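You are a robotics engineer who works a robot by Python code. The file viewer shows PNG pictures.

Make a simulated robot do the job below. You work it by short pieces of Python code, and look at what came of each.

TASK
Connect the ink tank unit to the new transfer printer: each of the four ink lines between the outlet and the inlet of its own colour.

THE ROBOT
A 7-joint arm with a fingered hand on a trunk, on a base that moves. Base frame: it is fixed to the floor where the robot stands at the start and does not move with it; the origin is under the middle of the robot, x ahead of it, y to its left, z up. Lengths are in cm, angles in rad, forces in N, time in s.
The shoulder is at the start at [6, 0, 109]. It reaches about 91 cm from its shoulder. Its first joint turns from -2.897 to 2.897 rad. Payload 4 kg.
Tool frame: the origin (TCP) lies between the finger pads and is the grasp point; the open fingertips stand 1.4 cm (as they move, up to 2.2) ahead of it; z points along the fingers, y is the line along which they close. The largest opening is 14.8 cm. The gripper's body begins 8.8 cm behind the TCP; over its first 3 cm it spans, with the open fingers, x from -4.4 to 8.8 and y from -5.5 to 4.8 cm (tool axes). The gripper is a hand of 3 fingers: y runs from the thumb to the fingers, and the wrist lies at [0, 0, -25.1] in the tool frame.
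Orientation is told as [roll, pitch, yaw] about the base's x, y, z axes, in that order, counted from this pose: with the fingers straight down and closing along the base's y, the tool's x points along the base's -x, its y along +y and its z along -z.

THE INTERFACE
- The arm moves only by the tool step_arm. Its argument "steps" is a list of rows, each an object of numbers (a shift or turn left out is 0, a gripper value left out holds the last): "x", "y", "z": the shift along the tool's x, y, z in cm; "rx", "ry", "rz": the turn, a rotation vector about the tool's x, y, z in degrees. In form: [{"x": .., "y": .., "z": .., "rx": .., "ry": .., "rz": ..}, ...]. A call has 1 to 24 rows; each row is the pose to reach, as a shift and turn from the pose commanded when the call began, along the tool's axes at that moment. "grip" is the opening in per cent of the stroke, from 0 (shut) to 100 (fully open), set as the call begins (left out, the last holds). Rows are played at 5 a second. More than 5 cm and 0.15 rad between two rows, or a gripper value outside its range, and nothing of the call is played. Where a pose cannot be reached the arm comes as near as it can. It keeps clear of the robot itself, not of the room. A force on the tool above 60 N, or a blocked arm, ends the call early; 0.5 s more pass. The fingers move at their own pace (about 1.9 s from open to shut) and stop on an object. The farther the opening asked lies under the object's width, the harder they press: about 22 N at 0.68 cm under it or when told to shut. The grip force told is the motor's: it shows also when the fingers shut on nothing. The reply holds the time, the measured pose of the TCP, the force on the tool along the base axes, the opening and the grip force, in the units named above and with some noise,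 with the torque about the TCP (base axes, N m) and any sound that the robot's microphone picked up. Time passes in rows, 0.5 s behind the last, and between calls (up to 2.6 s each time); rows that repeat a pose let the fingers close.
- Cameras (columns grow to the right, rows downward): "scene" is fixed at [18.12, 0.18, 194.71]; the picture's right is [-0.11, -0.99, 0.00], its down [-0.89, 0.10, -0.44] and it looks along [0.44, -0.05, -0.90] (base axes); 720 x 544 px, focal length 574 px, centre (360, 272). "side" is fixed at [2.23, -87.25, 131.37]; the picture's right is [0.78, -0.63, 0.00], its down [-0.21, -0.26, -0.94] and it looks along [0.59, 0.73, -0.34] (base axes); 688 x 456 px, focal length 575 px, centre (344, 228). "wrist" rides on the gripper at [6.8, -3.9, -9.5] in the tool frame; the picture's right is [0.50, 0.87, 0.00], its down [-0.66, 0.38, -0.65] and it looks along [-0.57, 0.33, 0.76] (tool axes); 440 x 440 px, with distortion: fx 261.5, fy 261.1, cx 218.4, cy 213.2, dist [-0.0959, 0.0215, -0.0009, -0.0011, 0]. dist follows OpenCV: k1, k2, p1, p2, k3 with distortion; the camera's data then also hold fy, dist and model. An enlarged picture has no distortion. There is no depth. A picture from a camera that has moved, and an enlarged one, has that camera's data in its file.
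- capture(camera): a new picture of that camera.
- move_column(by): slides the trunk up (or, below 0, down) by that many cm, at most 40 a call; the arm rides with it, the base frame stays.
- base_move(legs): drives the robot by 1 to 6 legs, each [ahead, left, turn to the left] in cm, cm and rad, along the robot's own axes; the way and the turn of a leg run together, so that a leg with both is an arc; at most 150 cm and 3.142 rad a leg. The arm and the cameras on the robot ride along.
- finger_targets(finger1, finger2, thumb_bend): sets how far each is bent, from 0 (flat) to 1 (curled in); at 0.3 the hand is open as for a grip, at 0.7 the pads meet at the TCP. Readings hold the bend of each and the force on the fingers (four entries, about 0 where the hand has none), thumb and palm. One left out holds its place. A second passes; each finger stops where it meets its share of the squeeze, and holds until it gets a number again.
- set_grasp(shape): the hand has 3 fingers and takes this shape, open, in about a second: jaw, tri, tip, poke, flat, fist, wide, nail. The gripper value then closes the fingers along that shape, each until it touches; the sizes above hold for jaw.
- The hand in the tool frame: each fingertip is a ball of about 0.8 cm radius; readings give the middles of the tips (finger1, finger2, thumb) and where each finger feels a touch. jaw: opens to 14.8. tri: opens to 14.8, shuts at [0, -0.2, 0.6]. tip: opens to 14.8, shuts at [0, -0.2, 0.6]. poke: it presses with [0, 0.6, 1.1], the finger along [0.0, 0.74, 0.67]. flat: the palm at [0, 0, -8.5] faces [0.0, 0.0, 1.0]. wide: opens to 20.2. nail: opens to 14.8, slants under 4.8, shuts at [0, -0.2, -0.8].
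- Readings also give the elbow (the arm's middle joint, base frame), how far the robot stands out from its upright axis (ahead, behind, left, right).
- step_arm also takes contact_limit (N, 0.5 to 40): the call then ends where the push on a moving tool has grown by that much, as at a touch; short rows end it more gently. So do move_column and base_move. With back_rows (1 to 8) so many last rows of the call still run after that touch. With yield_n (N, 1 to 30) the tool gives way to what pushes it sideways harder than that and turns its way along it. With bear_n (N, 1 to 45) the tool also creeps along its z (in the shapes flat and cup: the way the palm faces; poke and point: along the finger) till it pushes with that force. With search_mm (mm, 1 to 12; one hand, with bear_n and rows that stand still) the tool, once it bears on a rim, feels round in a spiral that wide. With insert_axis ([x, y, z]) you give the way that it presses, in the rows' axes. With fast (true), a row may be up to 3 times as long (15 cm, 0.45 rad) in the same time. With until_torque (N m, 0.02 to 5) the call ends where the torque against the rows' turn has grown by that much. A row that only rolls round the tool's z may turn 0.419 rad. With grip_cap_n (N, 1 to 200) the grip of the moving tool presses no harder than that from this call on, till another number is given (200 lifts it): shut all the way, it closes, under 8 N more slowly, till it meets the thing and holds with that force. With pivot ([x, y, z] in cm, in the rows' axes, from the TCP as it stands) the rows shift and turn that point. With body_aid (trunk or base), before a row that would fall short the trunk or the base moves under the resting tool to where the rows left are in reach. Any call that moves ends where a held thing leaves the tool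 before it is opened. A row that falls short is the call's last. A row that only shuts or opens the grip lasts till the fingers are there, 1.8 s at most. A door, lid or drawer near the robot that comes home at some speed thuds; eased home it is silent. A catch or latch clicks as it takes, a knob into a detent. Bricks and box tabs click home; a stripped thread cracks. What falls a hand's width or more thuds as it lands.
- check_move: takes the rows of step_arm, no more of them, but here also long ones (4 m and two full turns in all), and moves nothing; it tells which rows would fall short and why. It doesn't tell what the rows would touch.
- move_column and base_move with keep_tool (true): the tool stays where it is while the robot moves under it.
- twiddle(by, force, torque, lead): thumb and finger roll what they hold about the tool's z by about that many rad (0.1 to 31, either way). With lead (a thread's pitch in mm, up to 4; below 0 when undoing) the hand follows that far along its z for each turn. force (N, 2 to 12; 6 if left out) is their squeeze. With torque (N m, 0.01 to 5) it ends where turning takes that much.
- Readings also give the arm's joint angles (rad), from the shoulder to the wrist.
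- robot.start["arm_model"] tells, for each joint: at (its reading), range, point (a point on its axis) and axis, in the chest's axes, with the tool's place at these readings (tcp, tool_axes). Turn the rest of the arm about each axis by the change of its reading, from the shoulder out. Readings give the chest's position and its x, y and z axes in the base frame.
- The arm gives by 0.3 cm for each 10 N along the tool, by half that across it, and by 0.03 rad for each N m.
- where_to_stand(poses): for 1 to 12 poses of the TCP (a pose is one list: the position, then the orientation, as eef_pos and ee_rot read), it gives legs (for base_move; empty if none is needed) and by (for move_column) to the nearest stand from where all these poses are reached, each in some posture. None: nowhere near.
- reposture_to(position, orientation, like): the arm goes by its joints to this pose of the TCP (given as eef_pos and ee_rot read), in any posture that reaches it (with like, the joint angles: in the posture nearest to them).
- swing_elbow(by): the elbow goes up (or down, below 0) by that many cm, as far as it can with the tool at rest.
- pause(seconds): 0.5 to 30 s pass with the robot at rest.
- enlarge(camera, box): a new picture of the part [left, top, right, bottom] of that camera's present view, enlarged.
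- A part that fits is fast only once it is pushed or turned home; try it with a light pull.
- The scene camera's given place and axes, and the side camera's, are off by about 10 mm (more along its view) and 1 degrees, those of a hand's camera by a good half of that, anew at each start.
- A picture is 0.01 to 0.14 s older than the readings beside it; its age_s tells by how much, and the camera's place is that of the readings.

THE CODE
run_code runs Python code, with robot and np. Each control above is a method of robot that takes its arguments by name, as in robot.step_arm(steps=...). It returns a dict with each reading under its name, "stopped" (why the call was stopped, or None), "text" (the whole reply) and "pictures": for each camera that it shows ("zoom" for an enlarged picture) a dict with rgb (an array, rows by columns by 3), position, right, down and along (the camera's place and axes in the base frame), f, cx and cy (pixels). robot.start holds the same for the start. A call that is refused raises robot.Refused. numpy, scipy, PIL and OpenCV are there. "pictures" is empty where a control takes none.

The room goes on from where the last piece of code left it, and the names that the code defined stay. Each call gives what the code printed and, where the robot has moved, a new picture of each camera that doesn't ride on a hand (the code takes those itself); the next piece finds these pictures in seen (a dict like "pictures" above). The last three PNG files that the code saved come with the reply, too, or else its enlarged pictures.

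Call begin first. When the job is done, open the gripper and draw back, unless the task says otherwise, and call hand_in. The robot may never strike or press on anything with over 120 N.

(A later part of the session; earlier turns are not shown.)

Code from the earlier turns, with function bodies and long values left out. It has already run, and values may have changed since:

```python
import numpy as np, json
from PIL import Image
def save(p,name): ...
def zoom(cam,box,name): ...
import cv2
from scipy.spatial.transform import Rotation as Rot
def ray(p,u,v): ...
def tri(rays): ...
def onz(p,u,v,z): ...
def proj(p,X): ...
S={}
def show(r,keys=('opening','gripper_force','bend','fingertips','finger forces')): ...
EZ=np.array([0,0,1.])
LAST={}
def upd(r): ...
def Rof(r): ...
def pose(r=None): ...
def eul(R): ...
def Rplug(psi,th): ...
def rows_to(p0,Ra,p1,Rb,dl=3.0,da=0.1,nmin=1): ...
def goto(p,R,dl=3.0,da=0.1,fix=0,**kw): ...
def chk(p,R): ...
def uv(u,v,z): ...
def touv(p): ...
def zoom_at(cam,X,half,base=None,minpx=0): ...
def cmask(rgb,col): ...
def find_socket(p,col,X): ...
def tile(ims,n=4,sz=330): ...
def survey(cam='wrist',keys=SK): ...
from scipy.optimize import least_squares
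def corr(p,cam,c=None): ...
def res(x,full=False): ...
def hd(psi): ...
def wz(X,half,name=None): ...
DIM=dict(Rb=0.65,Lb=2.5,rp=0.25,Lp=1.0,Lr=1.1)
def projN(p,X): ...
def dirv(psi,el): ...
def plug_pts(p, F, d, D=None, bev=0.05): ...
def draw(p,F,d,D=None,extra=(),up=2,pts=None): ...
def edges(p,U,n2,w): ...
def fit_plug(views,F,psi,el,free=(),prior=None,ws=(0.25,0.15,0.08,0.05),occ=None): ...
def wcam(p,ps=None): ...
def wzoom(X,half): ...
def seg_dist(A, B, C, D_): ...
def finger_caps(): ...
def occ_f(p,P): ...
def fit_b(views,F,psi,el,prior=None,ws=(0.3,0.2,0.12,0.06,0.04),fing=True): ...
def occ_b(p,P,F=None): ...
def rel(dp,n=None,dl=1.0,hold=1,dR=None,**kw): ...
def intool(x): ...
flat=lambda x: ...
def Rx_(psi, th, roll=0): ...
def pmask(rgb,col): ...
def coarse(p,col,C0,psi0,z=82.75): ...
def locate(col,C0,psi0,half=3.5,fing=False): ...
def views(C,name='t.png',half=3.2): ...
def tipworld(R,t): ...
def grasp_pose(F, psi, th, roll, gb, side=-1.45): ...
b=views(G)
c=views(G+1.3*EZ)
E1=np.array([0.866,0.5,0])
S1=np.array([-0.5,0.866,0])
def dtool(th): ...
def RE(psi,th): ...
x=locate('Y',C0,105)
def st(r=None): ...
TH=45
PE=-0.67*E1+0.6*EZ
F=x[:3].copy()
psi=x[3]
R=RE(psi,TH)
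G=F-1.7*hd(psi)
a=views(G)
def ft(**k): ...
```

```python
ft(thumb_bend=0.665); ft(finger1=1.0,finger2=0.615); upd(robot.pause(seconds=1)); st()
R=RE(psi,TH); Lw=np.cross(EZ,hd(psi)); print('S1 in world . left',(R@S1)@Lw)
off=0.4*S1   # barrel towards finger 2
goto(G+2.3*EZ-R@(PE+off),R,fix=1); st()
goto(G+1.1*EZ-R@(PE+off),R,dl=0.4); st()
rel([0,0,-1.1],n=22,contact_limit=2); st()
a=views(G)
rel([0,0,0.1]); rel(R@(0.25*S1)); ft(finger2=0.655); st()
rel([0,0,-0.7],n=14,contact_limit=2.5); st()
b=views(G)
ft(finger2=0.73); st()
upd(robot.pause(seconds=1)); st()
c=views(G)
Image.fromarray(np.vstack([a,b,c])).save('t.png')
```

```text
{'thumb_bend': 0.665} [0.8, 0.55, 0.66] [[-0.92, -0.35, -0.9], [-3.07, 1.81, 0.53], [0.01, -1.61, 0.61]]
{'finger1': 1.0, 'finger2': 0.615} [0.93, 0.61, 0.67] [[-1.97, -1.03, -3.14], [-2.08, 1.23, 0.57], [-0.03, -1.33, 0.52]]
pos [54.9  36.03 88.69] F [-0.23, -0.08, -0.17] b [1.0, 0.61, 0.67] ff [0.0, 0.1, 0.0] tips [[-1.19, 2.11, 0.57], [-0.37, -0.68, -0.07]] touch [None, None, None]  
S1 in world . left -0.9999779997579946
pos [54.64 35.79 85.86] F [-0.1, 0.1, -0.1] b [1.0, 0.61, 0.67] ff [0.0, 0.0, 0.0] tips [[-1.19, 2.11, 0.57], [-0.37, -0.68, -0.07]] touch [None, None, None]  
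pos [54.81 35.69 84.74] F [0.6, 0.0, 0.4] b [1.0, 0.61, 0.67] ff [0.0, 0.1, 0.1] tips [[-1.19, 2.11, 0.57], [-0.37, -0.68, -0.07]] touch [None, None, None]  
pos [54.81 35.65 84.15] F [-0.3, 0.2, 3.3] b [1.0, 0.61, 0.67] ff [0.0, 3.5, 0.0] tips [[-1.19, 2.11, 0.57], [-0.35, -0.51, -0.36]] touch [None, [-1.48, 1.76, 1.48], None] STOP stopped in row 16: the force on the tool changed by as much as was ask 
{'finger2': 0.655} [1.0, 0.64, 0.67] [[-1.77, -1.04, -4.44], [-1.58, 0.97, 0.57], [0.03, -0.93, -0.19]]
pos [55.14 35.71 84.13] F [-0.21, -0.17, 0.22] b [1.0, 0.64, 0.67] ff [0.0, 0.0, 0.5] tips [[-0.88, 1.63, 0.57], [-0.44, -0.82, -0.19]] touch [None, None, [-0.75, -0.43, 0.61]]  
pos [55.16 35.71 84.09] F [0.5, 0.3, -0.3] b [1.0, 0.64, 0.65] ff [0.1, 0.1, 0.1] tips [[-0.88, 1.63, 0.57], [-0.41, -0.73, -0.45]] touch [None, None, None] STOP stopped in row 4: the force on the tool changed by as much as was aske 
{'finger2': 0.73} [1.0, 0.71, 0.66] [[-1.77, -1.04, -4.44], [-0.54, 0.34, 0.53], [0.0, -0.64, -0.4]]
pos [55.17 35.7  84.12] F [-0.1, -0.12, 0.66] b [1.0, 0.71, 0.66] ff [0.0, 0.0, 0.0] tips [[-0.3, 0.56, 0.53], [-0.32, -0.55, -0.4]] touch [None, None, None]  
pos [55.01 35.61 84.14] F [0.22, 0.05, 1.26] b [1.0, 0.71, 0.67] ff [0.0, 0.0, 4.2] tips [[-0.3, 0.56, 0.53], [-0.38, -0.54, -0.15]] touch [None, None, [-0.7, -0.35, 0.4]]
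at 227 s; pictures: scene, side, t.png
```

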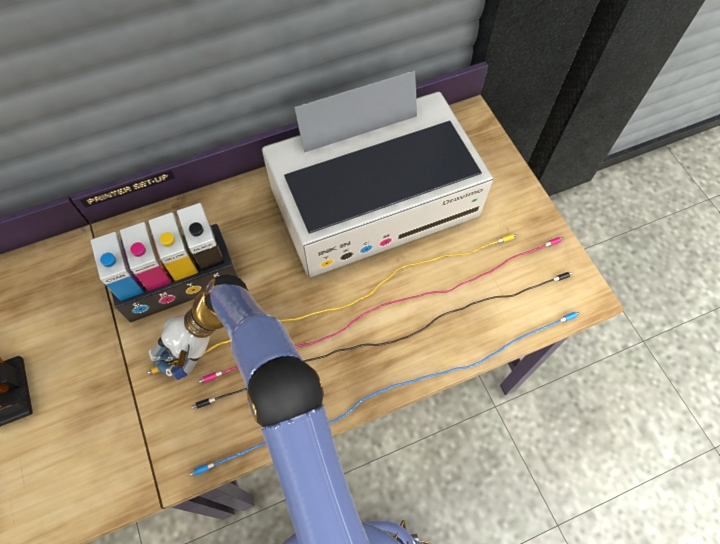

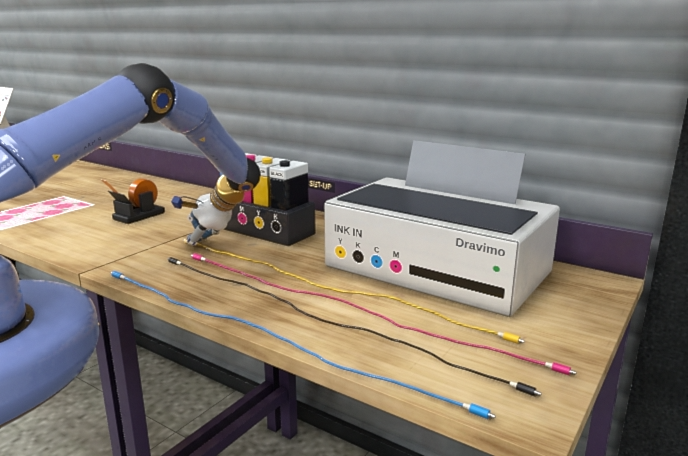

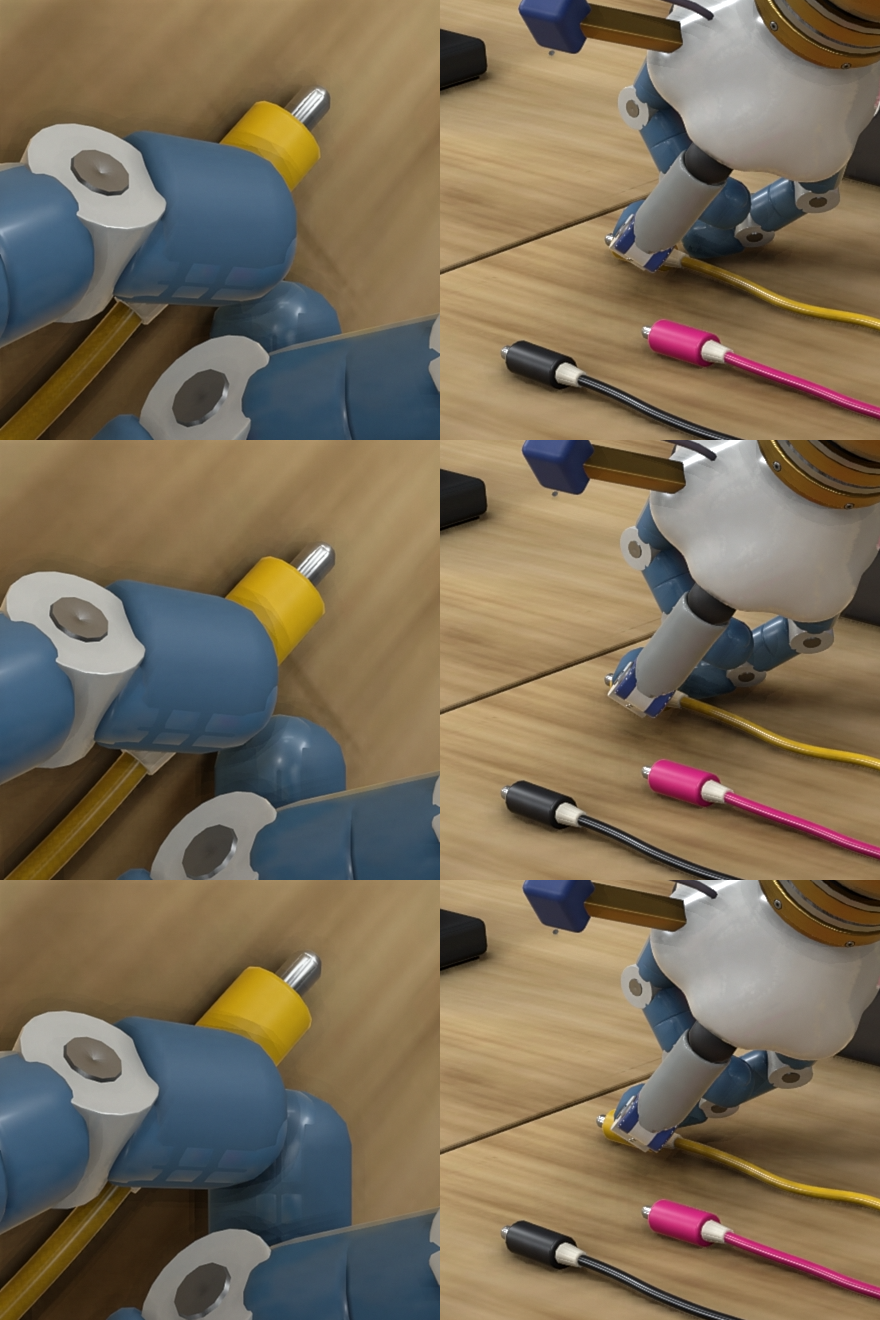

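```python
rel([0,0,3.5],dl=0.7)
ft(finger2=0.58,thumb_bend=0.55); ft(finger1=0.715); upd(robot.pause(seconds=1)); st()
TH=55
goto(G+4*EZ+2.5*np.cross(EZ,hd(psi))-0.5*hd(psi),RE(psi,TH)); upd(robot.pause(seconds=0.5))
save(robot.capture(camera='wrist')['pictures']['wrist'],'w.png')
x=locate('Y',G+0.4*hd(psi),psi)
```

```text
{'finger2': 0.58, 'thumb_bend': 0.55} [1.0, 0.58, 0.56] [[-1.77, -1.04, -4.44], [-2.73, 1.53, 0.57], [0.03, -2.65, -0.11]]
{'finger1': 0.715} [0.82, 0.57, 0.57] [[-0.68, -0.44, -1.47], [-2.76, 1.63, 0.59], [0.03, -2.59, -0.25]]
pos [55.02 35.69 87.62] F [0.2, 0.43, 0.07] b [0.74, 0.57, 0.55] ff [0.1, 0.1, 0.1] tips [[-1.58, 2.79, 0.59], [-1.34, -2.38, -0.01]] touch [None, None, None]  
plug Y [ 54.44  37.33  82.51 108.    -0.  ] iou 0.86 sd [0.01 0.02 0.02 0.15 0.  ]
at 234 s; pictures: scene, side, w.png, loc.png
```

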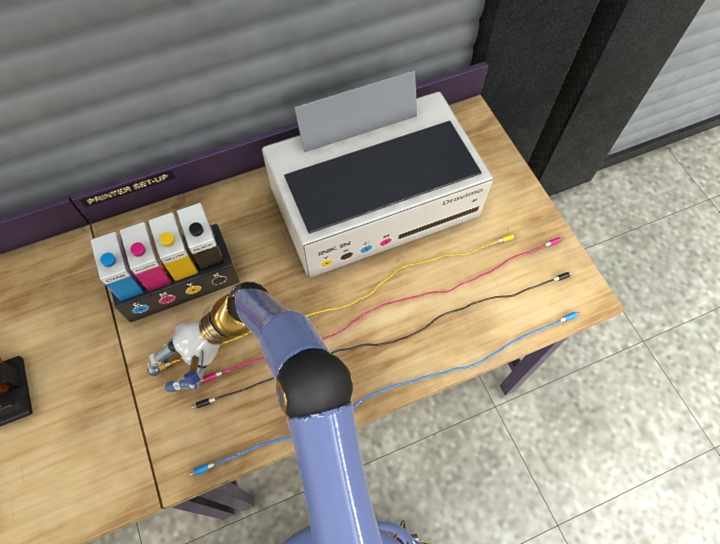

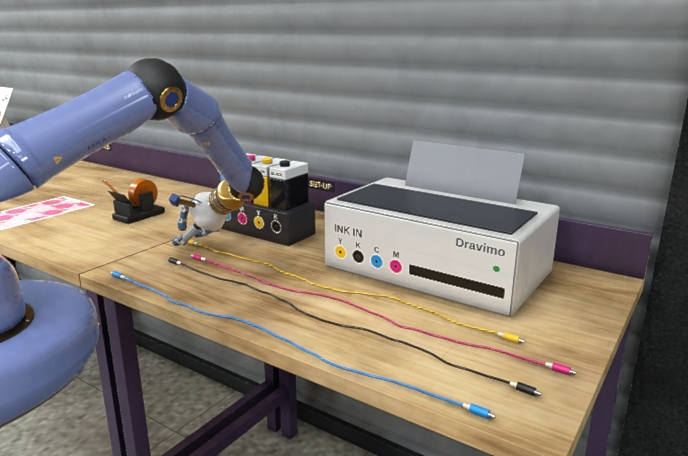

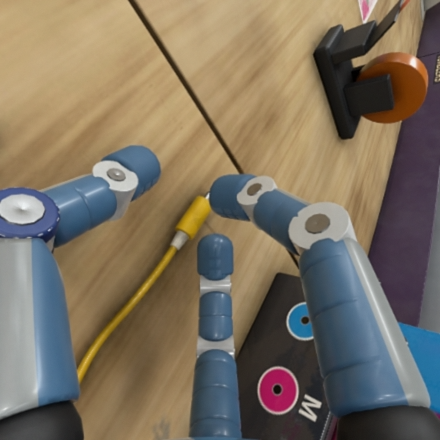

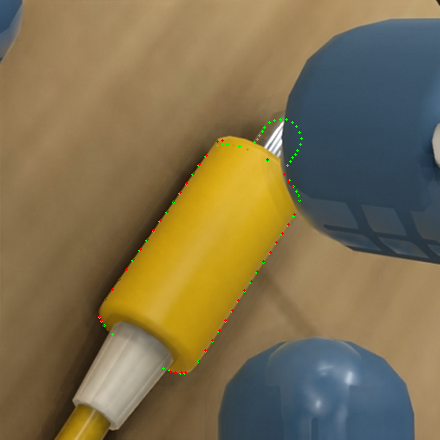

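```python
goto(G+4*EZ+2.2*np.cross(EZ,hd(psi))+1.0*hd(psi),RE(psi,TH)); upd(robot.pause(seconds=0.5))
x=locate('Y',G+0.4*hd(psi),psi)
F=x[:3].copy(); psi=x[3]; R=RE(psi,TH); G=F-1.75*hd(psi); G[2]=82.75
ft(finger2=0.63,thumb_bend=0.63)
goto(G+2.3*EZ-R@PE,R,fix=1); st()
goto(G+1.1*EZ-R@PE,R,dl=0.4); st()
rel([0,0,-1.1],n=22,contact_limit=2); st()
a=views(G)
ft(finger2=0.66,thumb_bend=0.66); st()
rel([0,0,-0.6],n=12,contact_limit=2.5); st()
b=views(G)
ft(finger2=0.70,thumb_bend=0.71); st()
upd(robot.pause(seconds=1)); st()
c=views(G)
Image.fromarray(np.vstack([a,b,c])).save('t.png')
```

```text
plug Y [ 54.44  37.52  82.66 108.13   0.  ] iou 0.91 sd [0.01 0.02 0.03 0.15 0.  ]
{'finger2': 0.63, 'thumb_bend': 0.63} [0.71, 0.63, 0.63] [[0.47, 0.31, 0.42], [-1.78, 0.97, 0.57], [-0.08, -2.06, 0.55]]
pos [54.99 35.73 86.01] F [-0.6, -0.3, -0.7] b [0.71, 0.63, 0.63] ff [0.1, 0.0, 0.1] tips [[-1.06, 1.73, 0.57], [-1.1, -1.74, 0.55]] touch [None, None, None]  
pos [55.28 35.67 84.69] F [0.3, 0.0, 0.8] b [0.71, 0.63, 0.63] ff [0.0, 0.1, 0.1] tips [[-1.06, 1.73, 0.57], [-1.1, -1.74, 0.55]] touch [None, None, None]  
pos [55.18 35.64 84.13] F [0.2, 0.6, 2.0] b [0.71, 0.63, 0.62] ff [0.0, 0.0, 1.1] tips [[-1.06, 1.73, 0.57], [-1.06, -1.78, 0.53]] touch [None, None, [-1.56, -1.73, 1.49]] STOP stopped in row 16: the force on the tool changed by as much as was ask 
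{'finger2': 0.66, 'thumb_bend': 0.66} [0.71, 0.67, 0.65] [[0.47, 0.31, 0.42], [-1.31, 0.62, 0.48], [-0.01, -1.64, 0.54]]
pos [55.17 35.66 84.15] F [0.22, -0.13, 0.36] b [0.71, 0.67, 0.65] ff [0.0, 0.0, 0.1] tips [[-0.82, 1.19, 0.48], [-0.83, -1.42, 0.54]] touch [None, None, None]  
pos [55.2  35.68 83.84] F [0.9, 0.6, -0.1] b [0.71, 0.66, 0.64] ff [0.0, 0.3, 1.1] tips [[-0.76, 1.13, 0.59], [-0.84, -1.35, 0.46]] touch [None, [-0.76, 0.67, 0.62], [-1.26, -1.03, 1.17]] STOP stopped in row 9: the force on the tool changed by as much as was aske 
{'finger2': 0.7, 'thumb_bend': 0.71} [0.71, 0.64, 0.69] [[0.48, 0.45, 0.56], [-1.19, 0.92, 1.01], [0.02, -0.74, 0.53]]
pos [55.1  35.89 83.92] F [0.25, -0.42, 1.89] b [0.71, 0.64, 0.69] ff [0.0, 7.4, 7.5] tips [[-0.57, 1.39, 1.01], [-0.35, -0.65, 0.53]] touch [None, [-0.79, 0.89, 1.25], [-0.49, -0.21, 0.73]]  
pos [55.1  35.89 83.92] F [0.65, 0.71, 1.97] b [0.71, 0.64, 0.69] ff [0.0, 7.4, 7.7] tips [[-0.57, 1.39, 1.01], [-0.35, -0.65, 0.53]] touch [None, [-0.86, 0.93, 1.26], [-0.5, -0.23, 0.68]]
at 248 s; pictures: scene, side, loc.png, t.png
```

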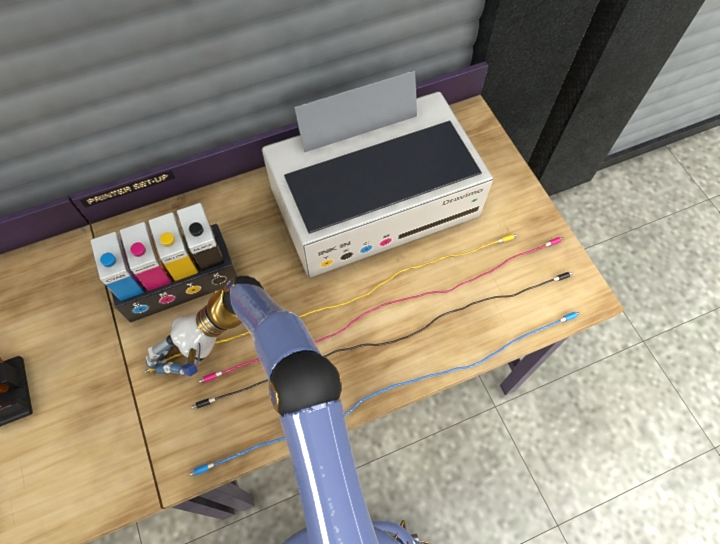

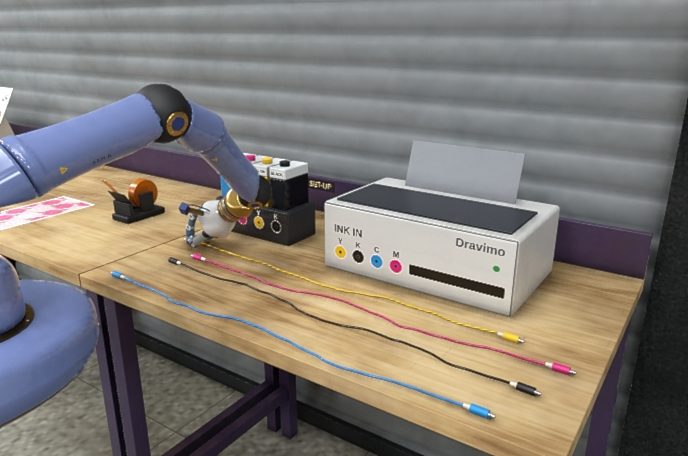

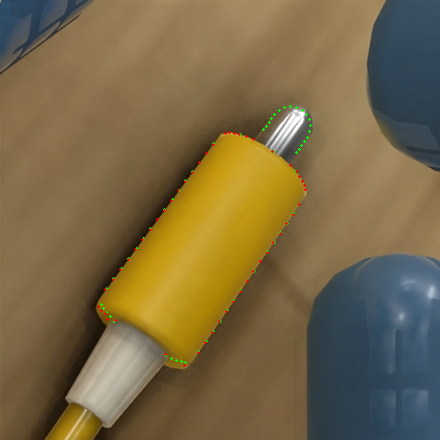

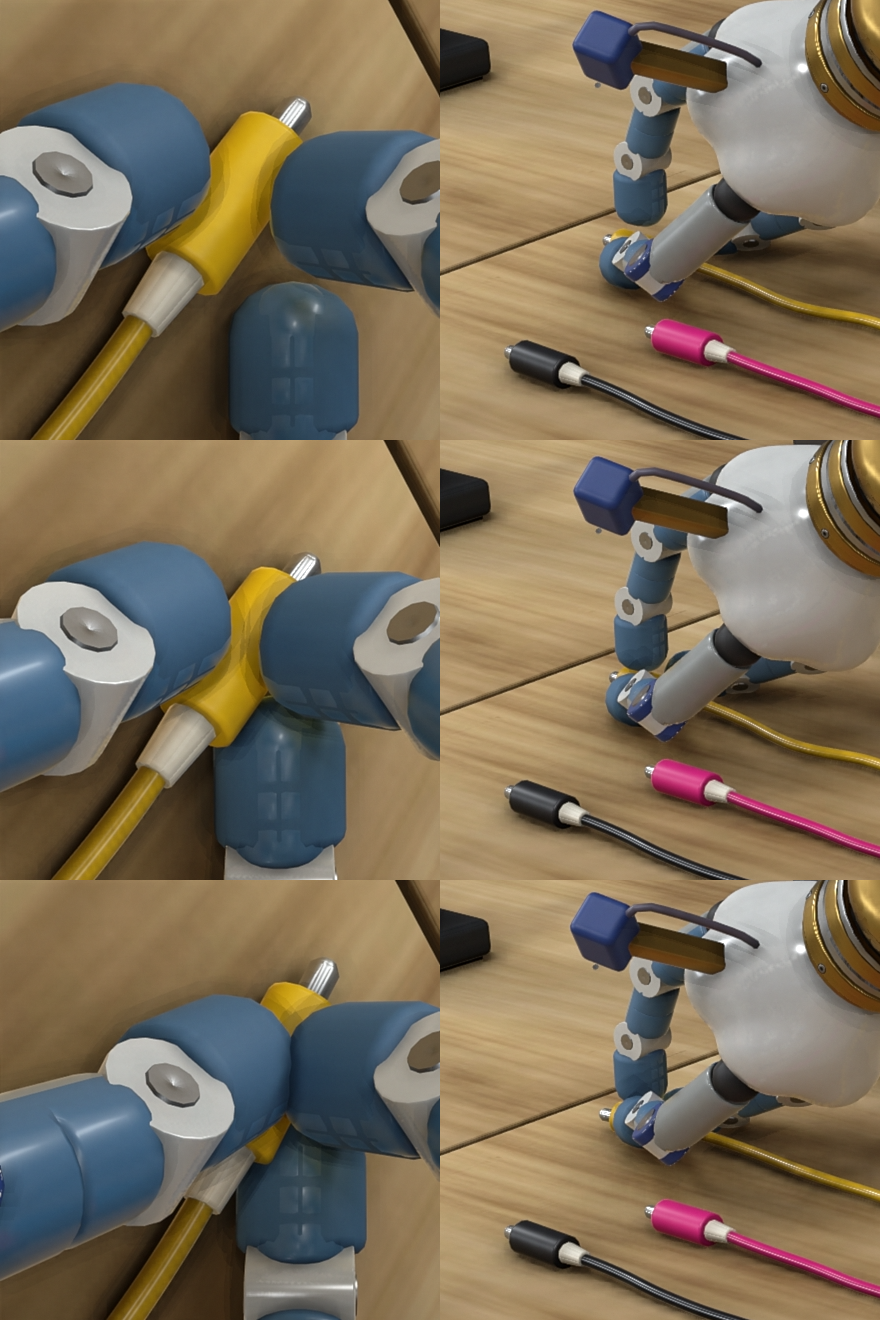

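```python
rel([0,0,0.4],n=2); st()
rel([0,0,1.0],n=4); st()
a=views(G+1.2*EZ)
rel([0,0,3.0],n=6); st()
upd(robot.pause(seconds=3)); st()
b=views(G+4.2*EZ)
Image.fromarray(np.vstack([a,b])).save('t.png')
```

```text
pos [55.14 35.9  84.27] F [-0.1, 0.1, -0.6] b [0.71, 0.64, 0.69] ff [0.0, 6.6, 7.9] tips [[-0.85, 1.3, 0.98], [-0.38, -0.73, 0.52]] touch [None, [-0.92, 0.7, 1.0], [-0.57, -0.27, 0.69]]  
pos [55.13 35.81 85.27] F [-0.8, 0.1, 0.2] b [0.71, 0.64, 0.69] ff [0.0, 6.6, 7.9] tips [[-0.85, 1.3, 0.98], [-0.38, -0.73, 0.52]] touch [None, [-1.03, 0.75, 1.0], [-0.59, -0.19, 0.63]]  
pos [55.24 35.77 88.14] F [-0.1, -0.1, -0.1] b [0.71, 0.64, 0.69] ff [0.0, 6.6, 7.8] tips [[-0.85, 1.3, 0.98], [-0.38, -0.73, 0.52]] touch [None, [-0.9, 0.78, 1.0], [-0.6, -0.26, 0.66]]  
pos [55.24 35.77 88.13] F [0.0, -0.07, -0.13] b [0.71, 0.64, 0.69] ff [0.0, 6.6, 7.8] tips [[-0.85, 1.3, 0.98], [-0.38, -0.73, 0.52]] touch [None, [-0.9, 0.73, 0.99], [-0.49, -0.28, 0.65]]
at 254 s; pictures: scene, side, t.png
```

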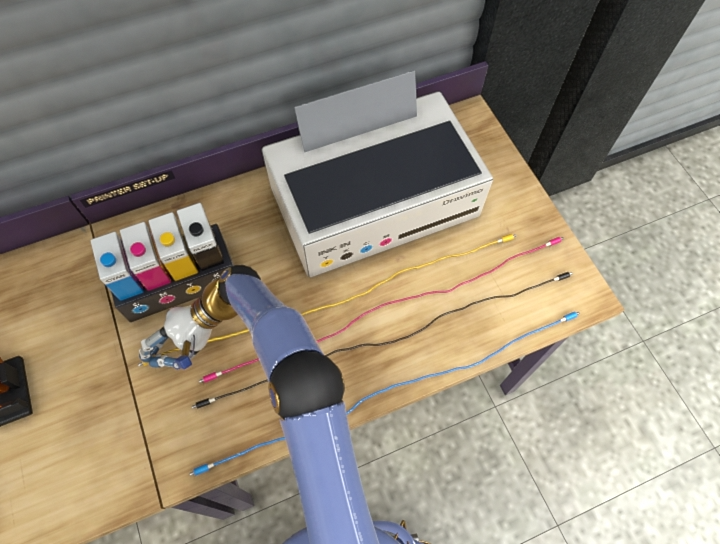

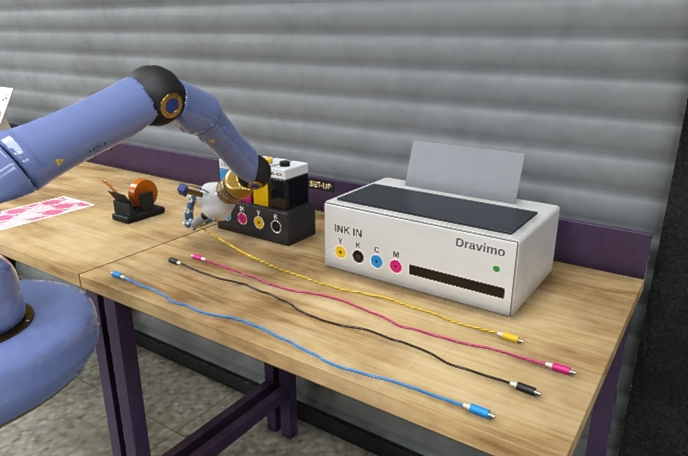

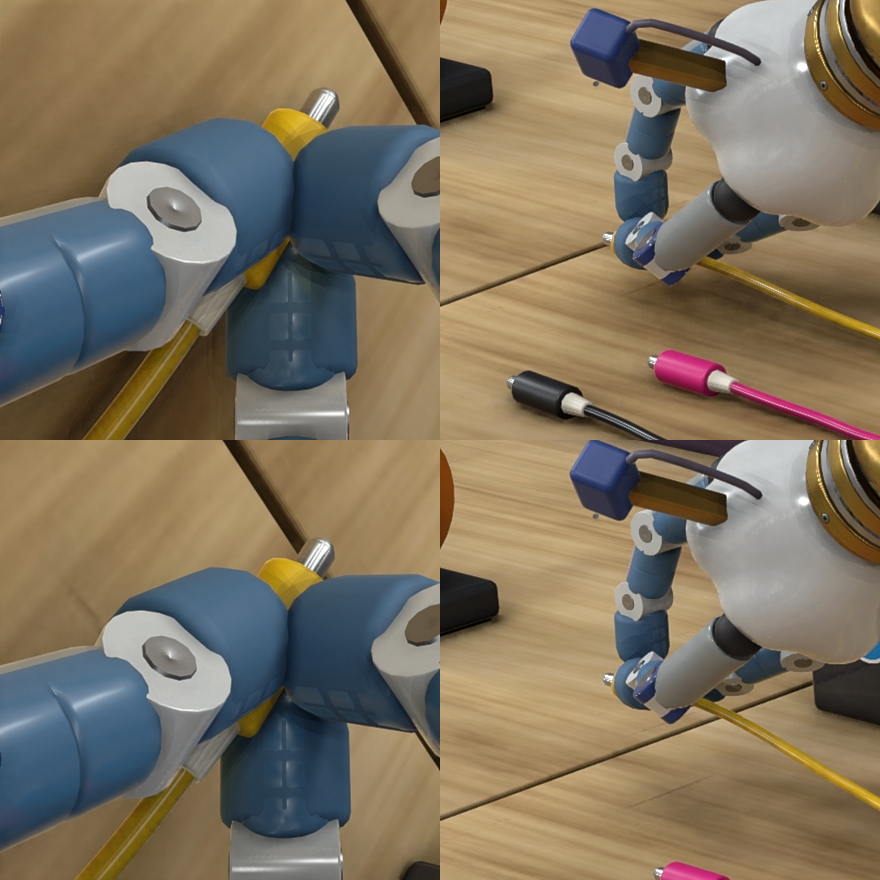

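```python
PSI_T=17.2; PSI_P=16.7
Ft=np.array(-0.75*E1+0.25*S1+0.85*EZ)+1.7*dtool(TH); dt=dtool(TH)
R=RE(PSI_T,TH); tgt=S['tY']-6*hd(PSI_T)
goto(tgt-R@Ft,R,dl=1.0,da=0.07); st(); upd(robot.pause(seconds=1)); print(LAST['joint angles'])
a=views(tgt,half=3.5)
Image.fromarray(cv2.resize(a,None,fx=1.6,fy=1.6,interpolation=cv2.INTER_CUBIC)).save('t.png')
save(robot.capture(camera='wrist')['pictures']['wrist'],'w.png')
save(zoom_at('scene',tgt,4,minpx=45),'s.png')
```

```text
pos [61.46 26.56 87.82] F [0.5, 0.2, -0.9] b [0.7, 0.64, 0.7] ff [0.1, 6.7, 8.7] tips [[-0.85, 1.3, 0.98], [-0.32, -0.46, 0.62]] touch [None, [-0.99, 0.67, 1.17], [-0.52, -0.18, 1.0]]  
[-1.218, 1.028, -0.873, 1.998, 2.868, 0.576, -1.087]
at 261 s; pictures: scene, side, t.png, w.png, s.png
```

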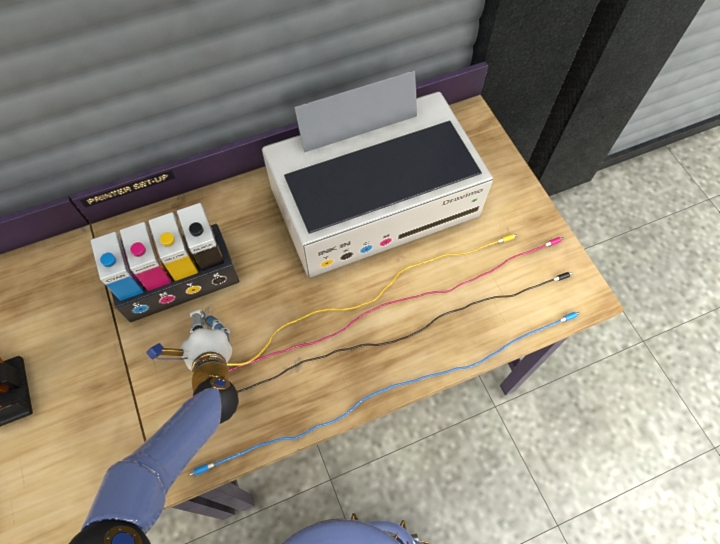

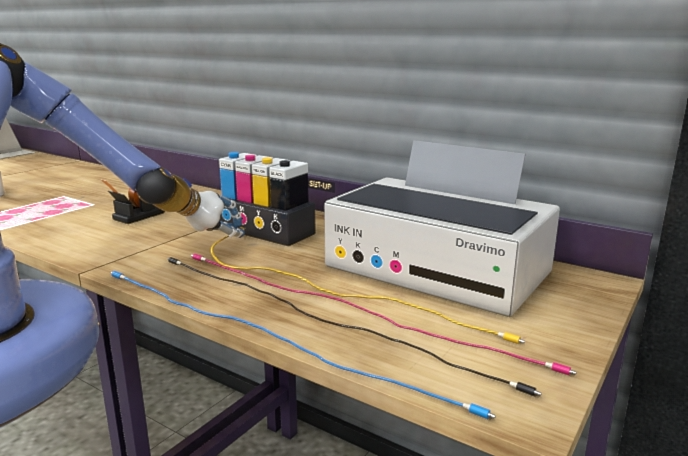

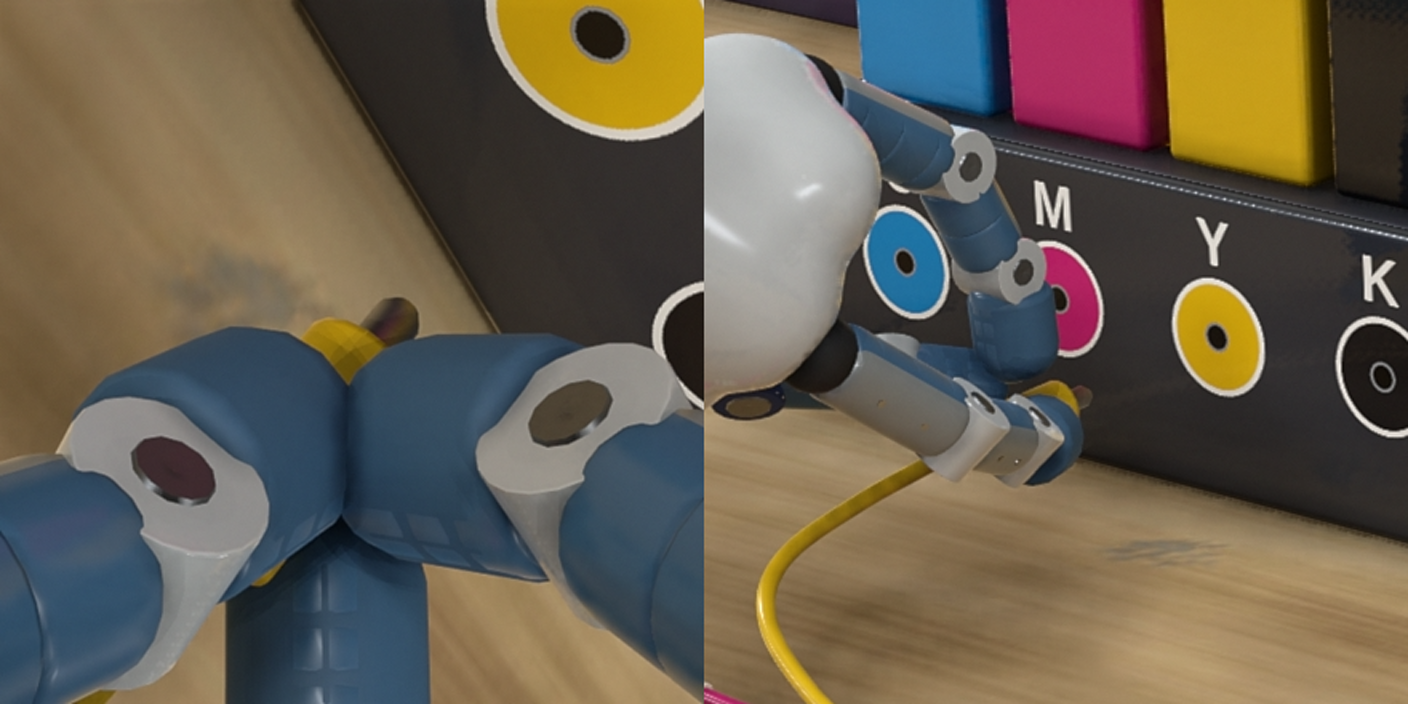

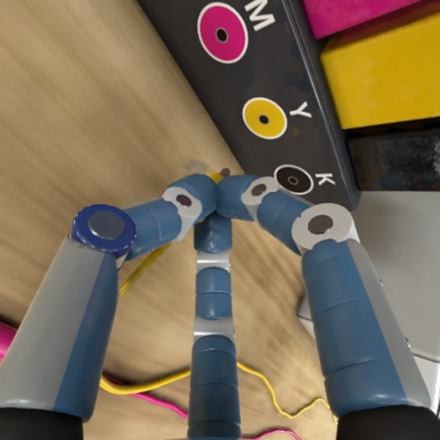

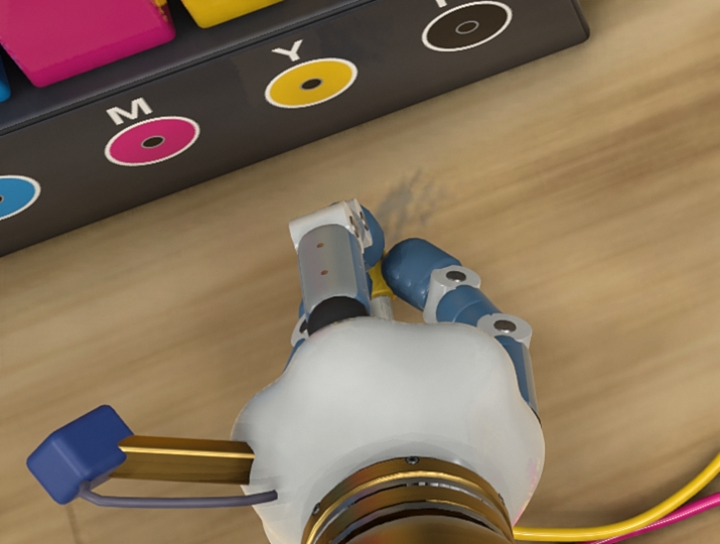

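```python
def three(C,hw=2.4):
    w=wzoom(C,hw); s=corr(zoom_at('side',C,1,minpx=38),'side'); c=corr(zoom_at('scene',C,1,minpx=45),'scene'); return w,s,c
def crop(p,C,half,size=440):
    c=projN(p,C)[0]+0.5; sc=p['f']/((C-p['position'])@p['along']); k=size/(2*half*sc)
    M=np.array([[k,0,size/2-k*c[0]+(k-1)/2],[0,k,size/2-k*c[1]+(k-1)/2]])
    q=dict(p); q['rgb']=cv2.warpAffine(p['rgb'],M,(size,size),flags=cv2.INTER_CUBIC); q['f']=p['f']*k; q['cx']=size/2+k*(p['cx']-c[0]); q['cy']=size/2+k*(p['cy']-c[1]); return q
def outline(p,F,d,im=None,col=(0,255,0)):
    im=p['rgb'].copy() if im is None else im
    a=np.cross(d,EZ); a/=np.linalg.norm(a); b=np.cross(d,a); t=np.linspace(0,2*np.pi,32,endpoint=False); ring=np.cos(t)[:,None]*a+np.sin(t)[:,None]*b
    Lp,rp,Rb,Lb=DIM['Lp'],DIM['rp'],DIM['Rb'],DIM['Lb']
    parts=[[(0,Rb-.04),(-.04,Rb),(-Lb+.04,Rb),(-Lb,Rb-.04)],[(0,rp)]+[(Lp-rp+rp*np.sin(q),rp*np.cos(q)) for q in np.linspace(0,1.5,6)],[(-Lb,0.38),(-Lb-1.1,0.28)]]
    for pr in parts:
        U=projN(p,np.vstack([F+d*s+ring*r for s,r in pr])); h=cv2.convexHull((U*8).astype(np.int32)); cv2.polylines(im,[h],True,col,1,cv2.LINE_AA,3)
    return im
def grid(im,step=40):
    im=im.copy()
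    for i in range(0,im.shape[1],step):
        cv2.line(im,(i,0),(i,6),(255,255,255),1); cv2.line(im,(0,i),(6,i),(255,255,255),1)
    return im
def showplug(V,F,d,name='t.png',extra=()):
    top=np.hstack([p['rgb'] for p in V]); bot=[]
    for p in V:
        im=outline(p,F,d)
        for X in extra: cv2.drawMarker(im,tuple(int(round(x)) for x in projN(p,X)[0]),(255,0,0),cv2.MARKER_CROSS,12,1)
        bot.append(im)
    Image.fromarray(np.vstack([top,np.hstack(bot)])).save(name)
P,R=pose(); F=P+R@Ft; d=R@dt; C=F-1.2*d
V=[crop(p,C,3.0) for p in three(C,3.1)]
showplug(V,F,d)
```

```text
at 261 s; pictures: t.png
```

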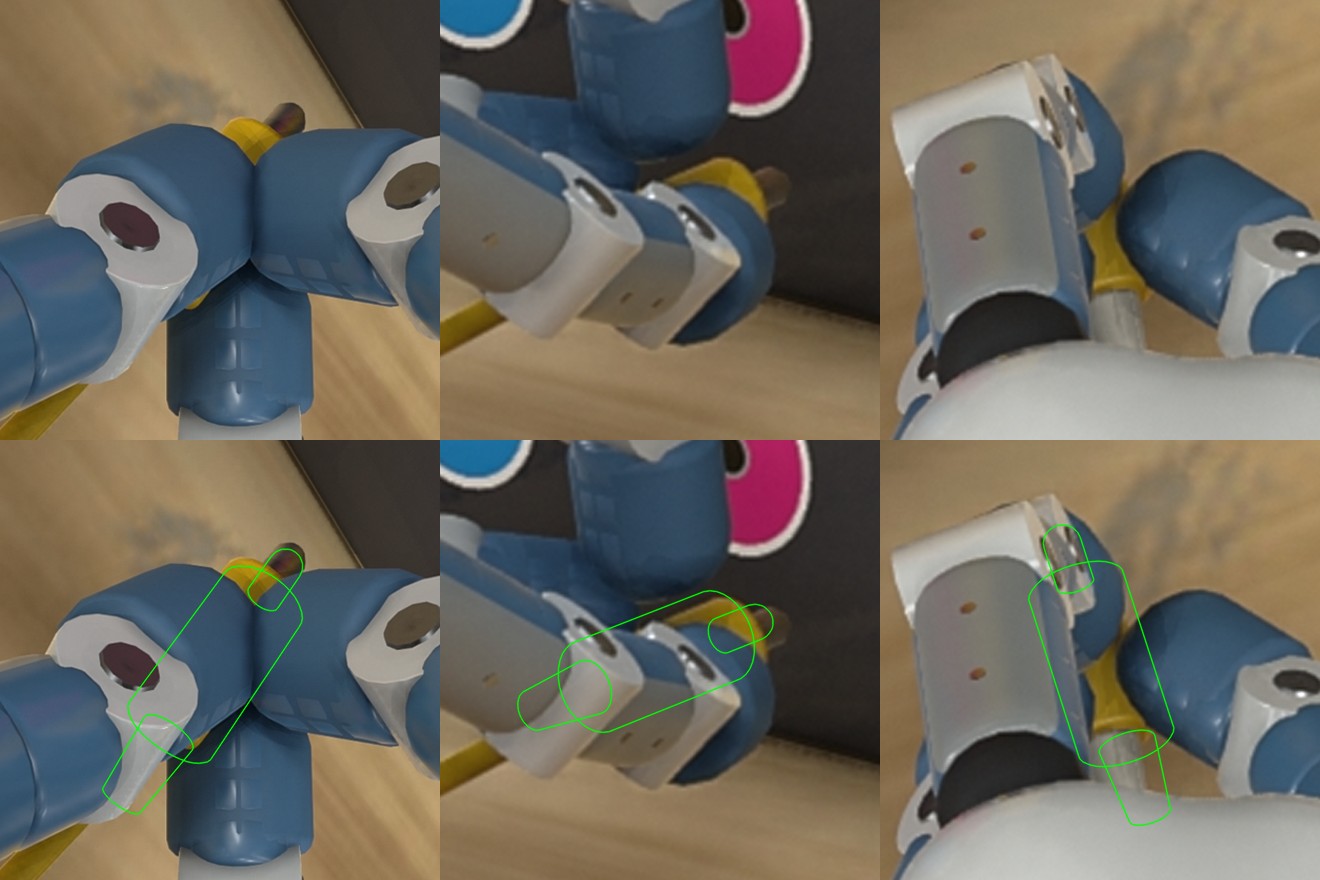

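```python
def manfit(V,F,d,pts=(),lines=(),edges_=(),w_prior=0.02):
    # pts: (view, s along axis from barrel front, u, v); lines: (view,u,v) on the axis; edges_: (view,u,v) on barrel's side outline
    x0=np.r_[F,np.degrees(np.arctan2(d[1],d[0])),np.degrees(np.arcsin(d[2]))]
    def f(x):
        dd=dirv(x[3],x[4]); o=[]
        for i,s,u,v in pts:
            oo,r=ray(V[i],u+.5,v+.5); o+=list(np.cross(x[:3]+s*dd-oo,r)/0.03)
        for i,u,v in lines:
            oo,r=ray(V[i],u+.5,v+.5); n=np.cross(dd,r); n/=np.linalg.norm(n); o.append((x[:3]-oo)@n/0.08)
        for i,u,v in edges_:
            oo,r=ray(V[i],u+.5,v+.5); n=np.cross(dd,r); n/=np.linalg.norm(n); o.append((abs((x[:3]-oo)@n)-DIM['Rb'])/0.03)
        return np.r_[o,(x-x0)*np.r_[1,1,1,.05,.05]]
    so=least_squares(f,x0); x=so.x; print('fit',x,'res',so.fun[:-5]); return x[:3],dirv(x[3],x[4])
F,d=manfit(V,F,d,pts=[(0,0.65,286,121),(1,0.65,329,188),(2,-2.52,241,280)],lines=[(1,60,313),(2,243,345)],edges_=[(0,225,125),(0,205,298),(1,240,175)])
showplug(V,F,d); P,R=pose(); Ft=R.T@(F-P); dt=R.T@d; print(Ft@E1,Ft@S1,Ft[2],dt)
```

```text
fit [63.74 26.91 86.51 15.12  1.62] res [-1.03  2.18 -1.95  0.71  0.46  2.15  0.21 -4.43 -0.99  2.08 -2.18 -0.49 -1.14  0.16]
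0.2508761462943747 0.2971048133832215 2.612750336600168 [0.49 0.33 0.81]
at 261 s; pictures: t.png
```

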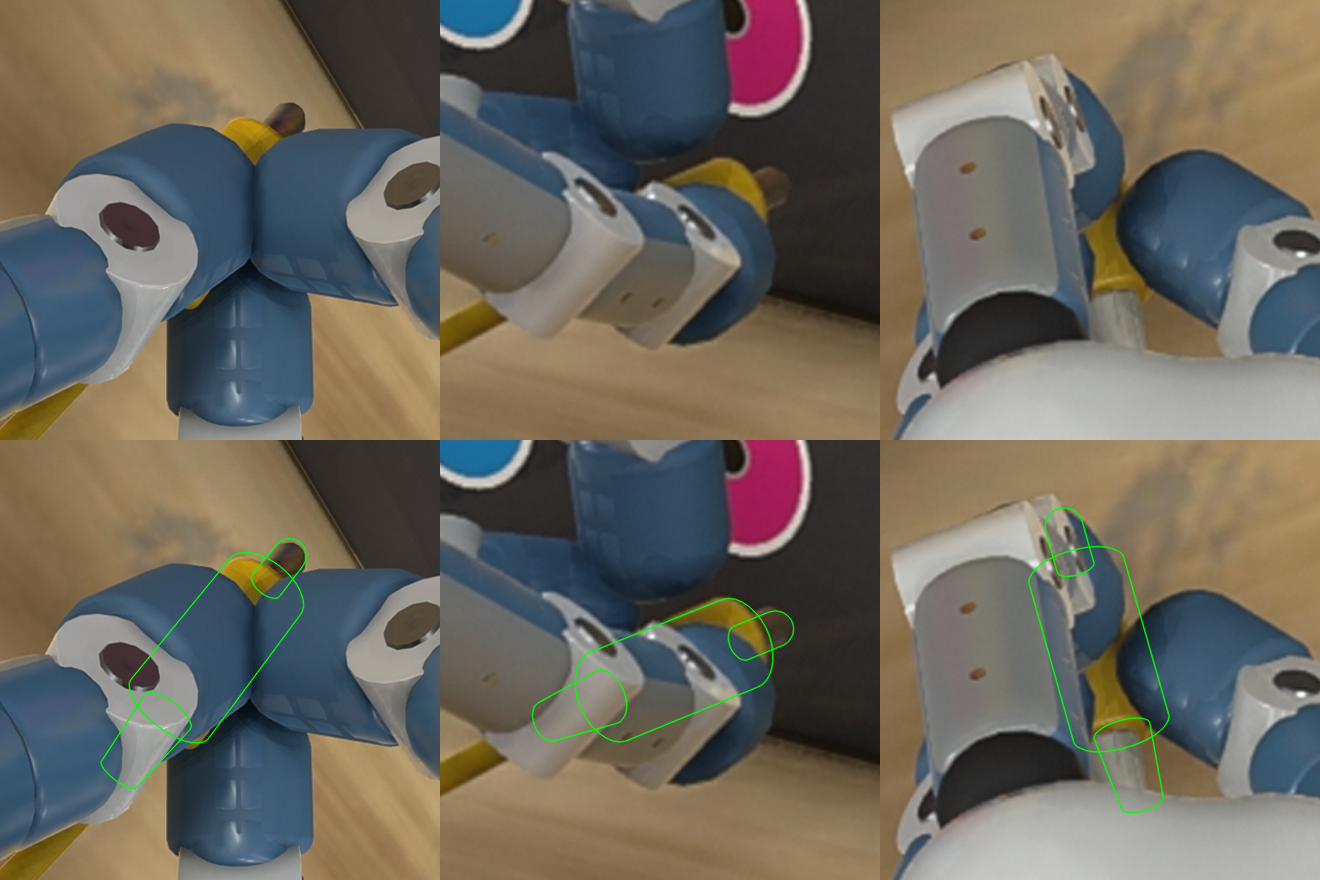

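```python
def plugw():
    P,R=pose(); return P+R@Ft,R@dt
def align_R(n):
    P,R=pose(); d=R@dt; ax=np.cross(d,n); return Rot.from_rotvec(ax/max(np.linalg.norm(ax),1e-9)*np.arcsin(np.linalg.norm(ax))).as_matrix()@R
n=hd(PSI_T); R=align_R(n); tgt=S['tY']-(0.9+0.6)*n
print(chk(S['tY']+0.3*n-R@Ft,R))
goto(tgt-R@Ft,R,dl=0.5,fix=1); upd(robot.pause(seconds=0.6)); st(); print(LAST['joint angles'])
F,d=plugw(); C=F+0.4*d
V=[crop(p,C,2.4) for p in three(C,2.5)]
showplug(V,F,d,extra=[S['tY']]); print(F,d)
```

```text
every row is in reach
fingertips at the last pose, as now bent (base frame): [[68.1, 28.7, 88.4], [68.0, 27.4, 86.8], [67.4, 29.2, 87.5]]
pos [65.51 27.84 87.84] F [0.02, 0.05, -0.08] b [0.7, 0.64, 0.7] ff [0.1, 6.6, 8.7] tips [[-0.85, 1.3, 0.98], [-0.32, -0.46, 0.62]] touch [None, [-0.98, 0.8, 1.13], [-0.46, -0.18, 0.96]]  
[-1.134, 1.072, -0.885, 1.827, 2.632, 0.531, -0.897]
[67.73 28.3  86.49] [ 0.95  0.3  -0.01]
at 264 s; pictures: scene, side, t.png
```

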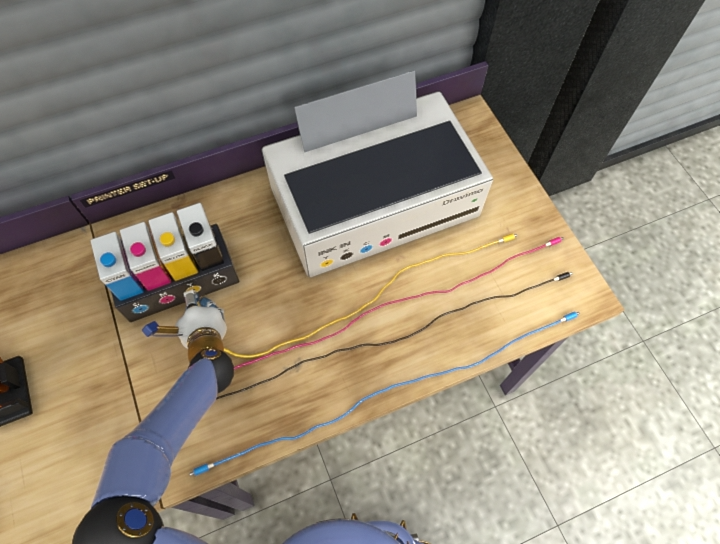

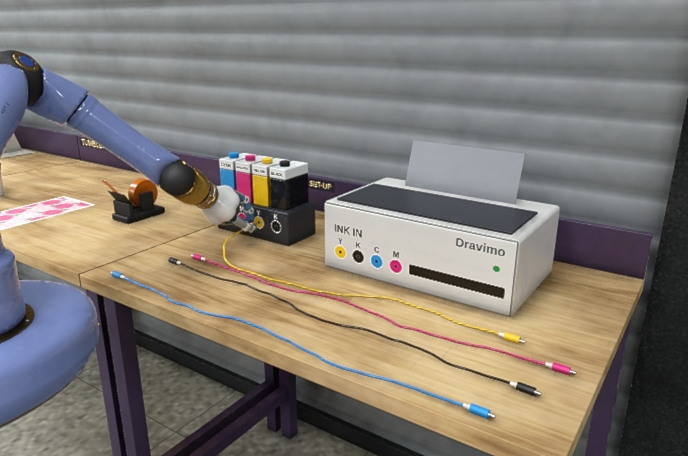

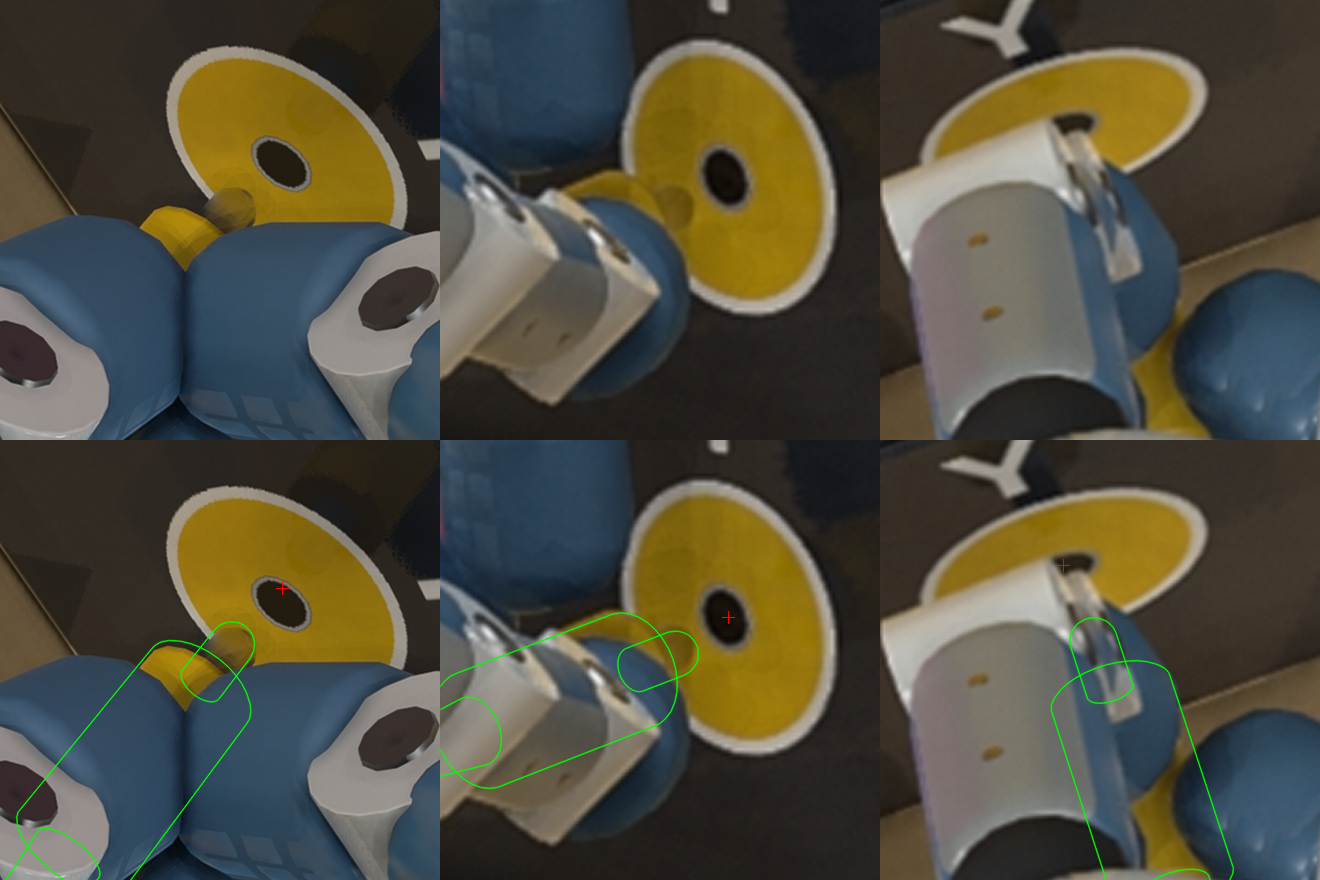

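```python
def offset(V,key,n,pairs):
    # pairs: (view, pin ball centre px, hole px)
    rays=[]
    for i,pin,hole in pairs:
        o,r=ray(V[i],hole[0]+.5,hole[1]+.5); miss=S[key]-(o+r*((S[key]-o)@r)); o2,r2=ray(V[i],pin[0]+.5,pin[1]+.5); rays.append((o2+miss,r2))
    X,e=tri(rays); q=X-S[key]; l=np.cross(EZ,n); out=np.array([q@n,q@l,q[2]]); print('pin ball vs hole (ahead,left,up)',out,e); return out
o=offset(V,'tY',n,[(0,(231,211),(282,163)),(1,(231,208),(285,177))])
l=np.cross(EZ,n)
rel(-o[1]*l-o[2]*EZ+0.3*n,n=3); upd(robot.pause(seconds=0.6)); st()
F,d=plugw(); C=S['tY']-0.8*n
V=[crop(p,C,2.0) for p in three(C,2.1)]
showplug(V,F,d,extra=[S['tY']])
```

```text
pin ball vs hole (ahead,left,up) [-0.85  0.04 -0.14] [0.01, 0.01]
pos [65.93 27.83 87.89] F [-0.58, -0.15, 0.0] b [0.7, 0.64, 0.7] ff [0.1, 6.5, 8.9] tips [[-0.85, 1.3, 0.98], [-0.32, -0.46, 0.62]] touch [None, [-0.98, 0.77, 1.03], [-0.47, -0.23, 1.04]]
at 266 s; pictures: scene, side, t.png
```

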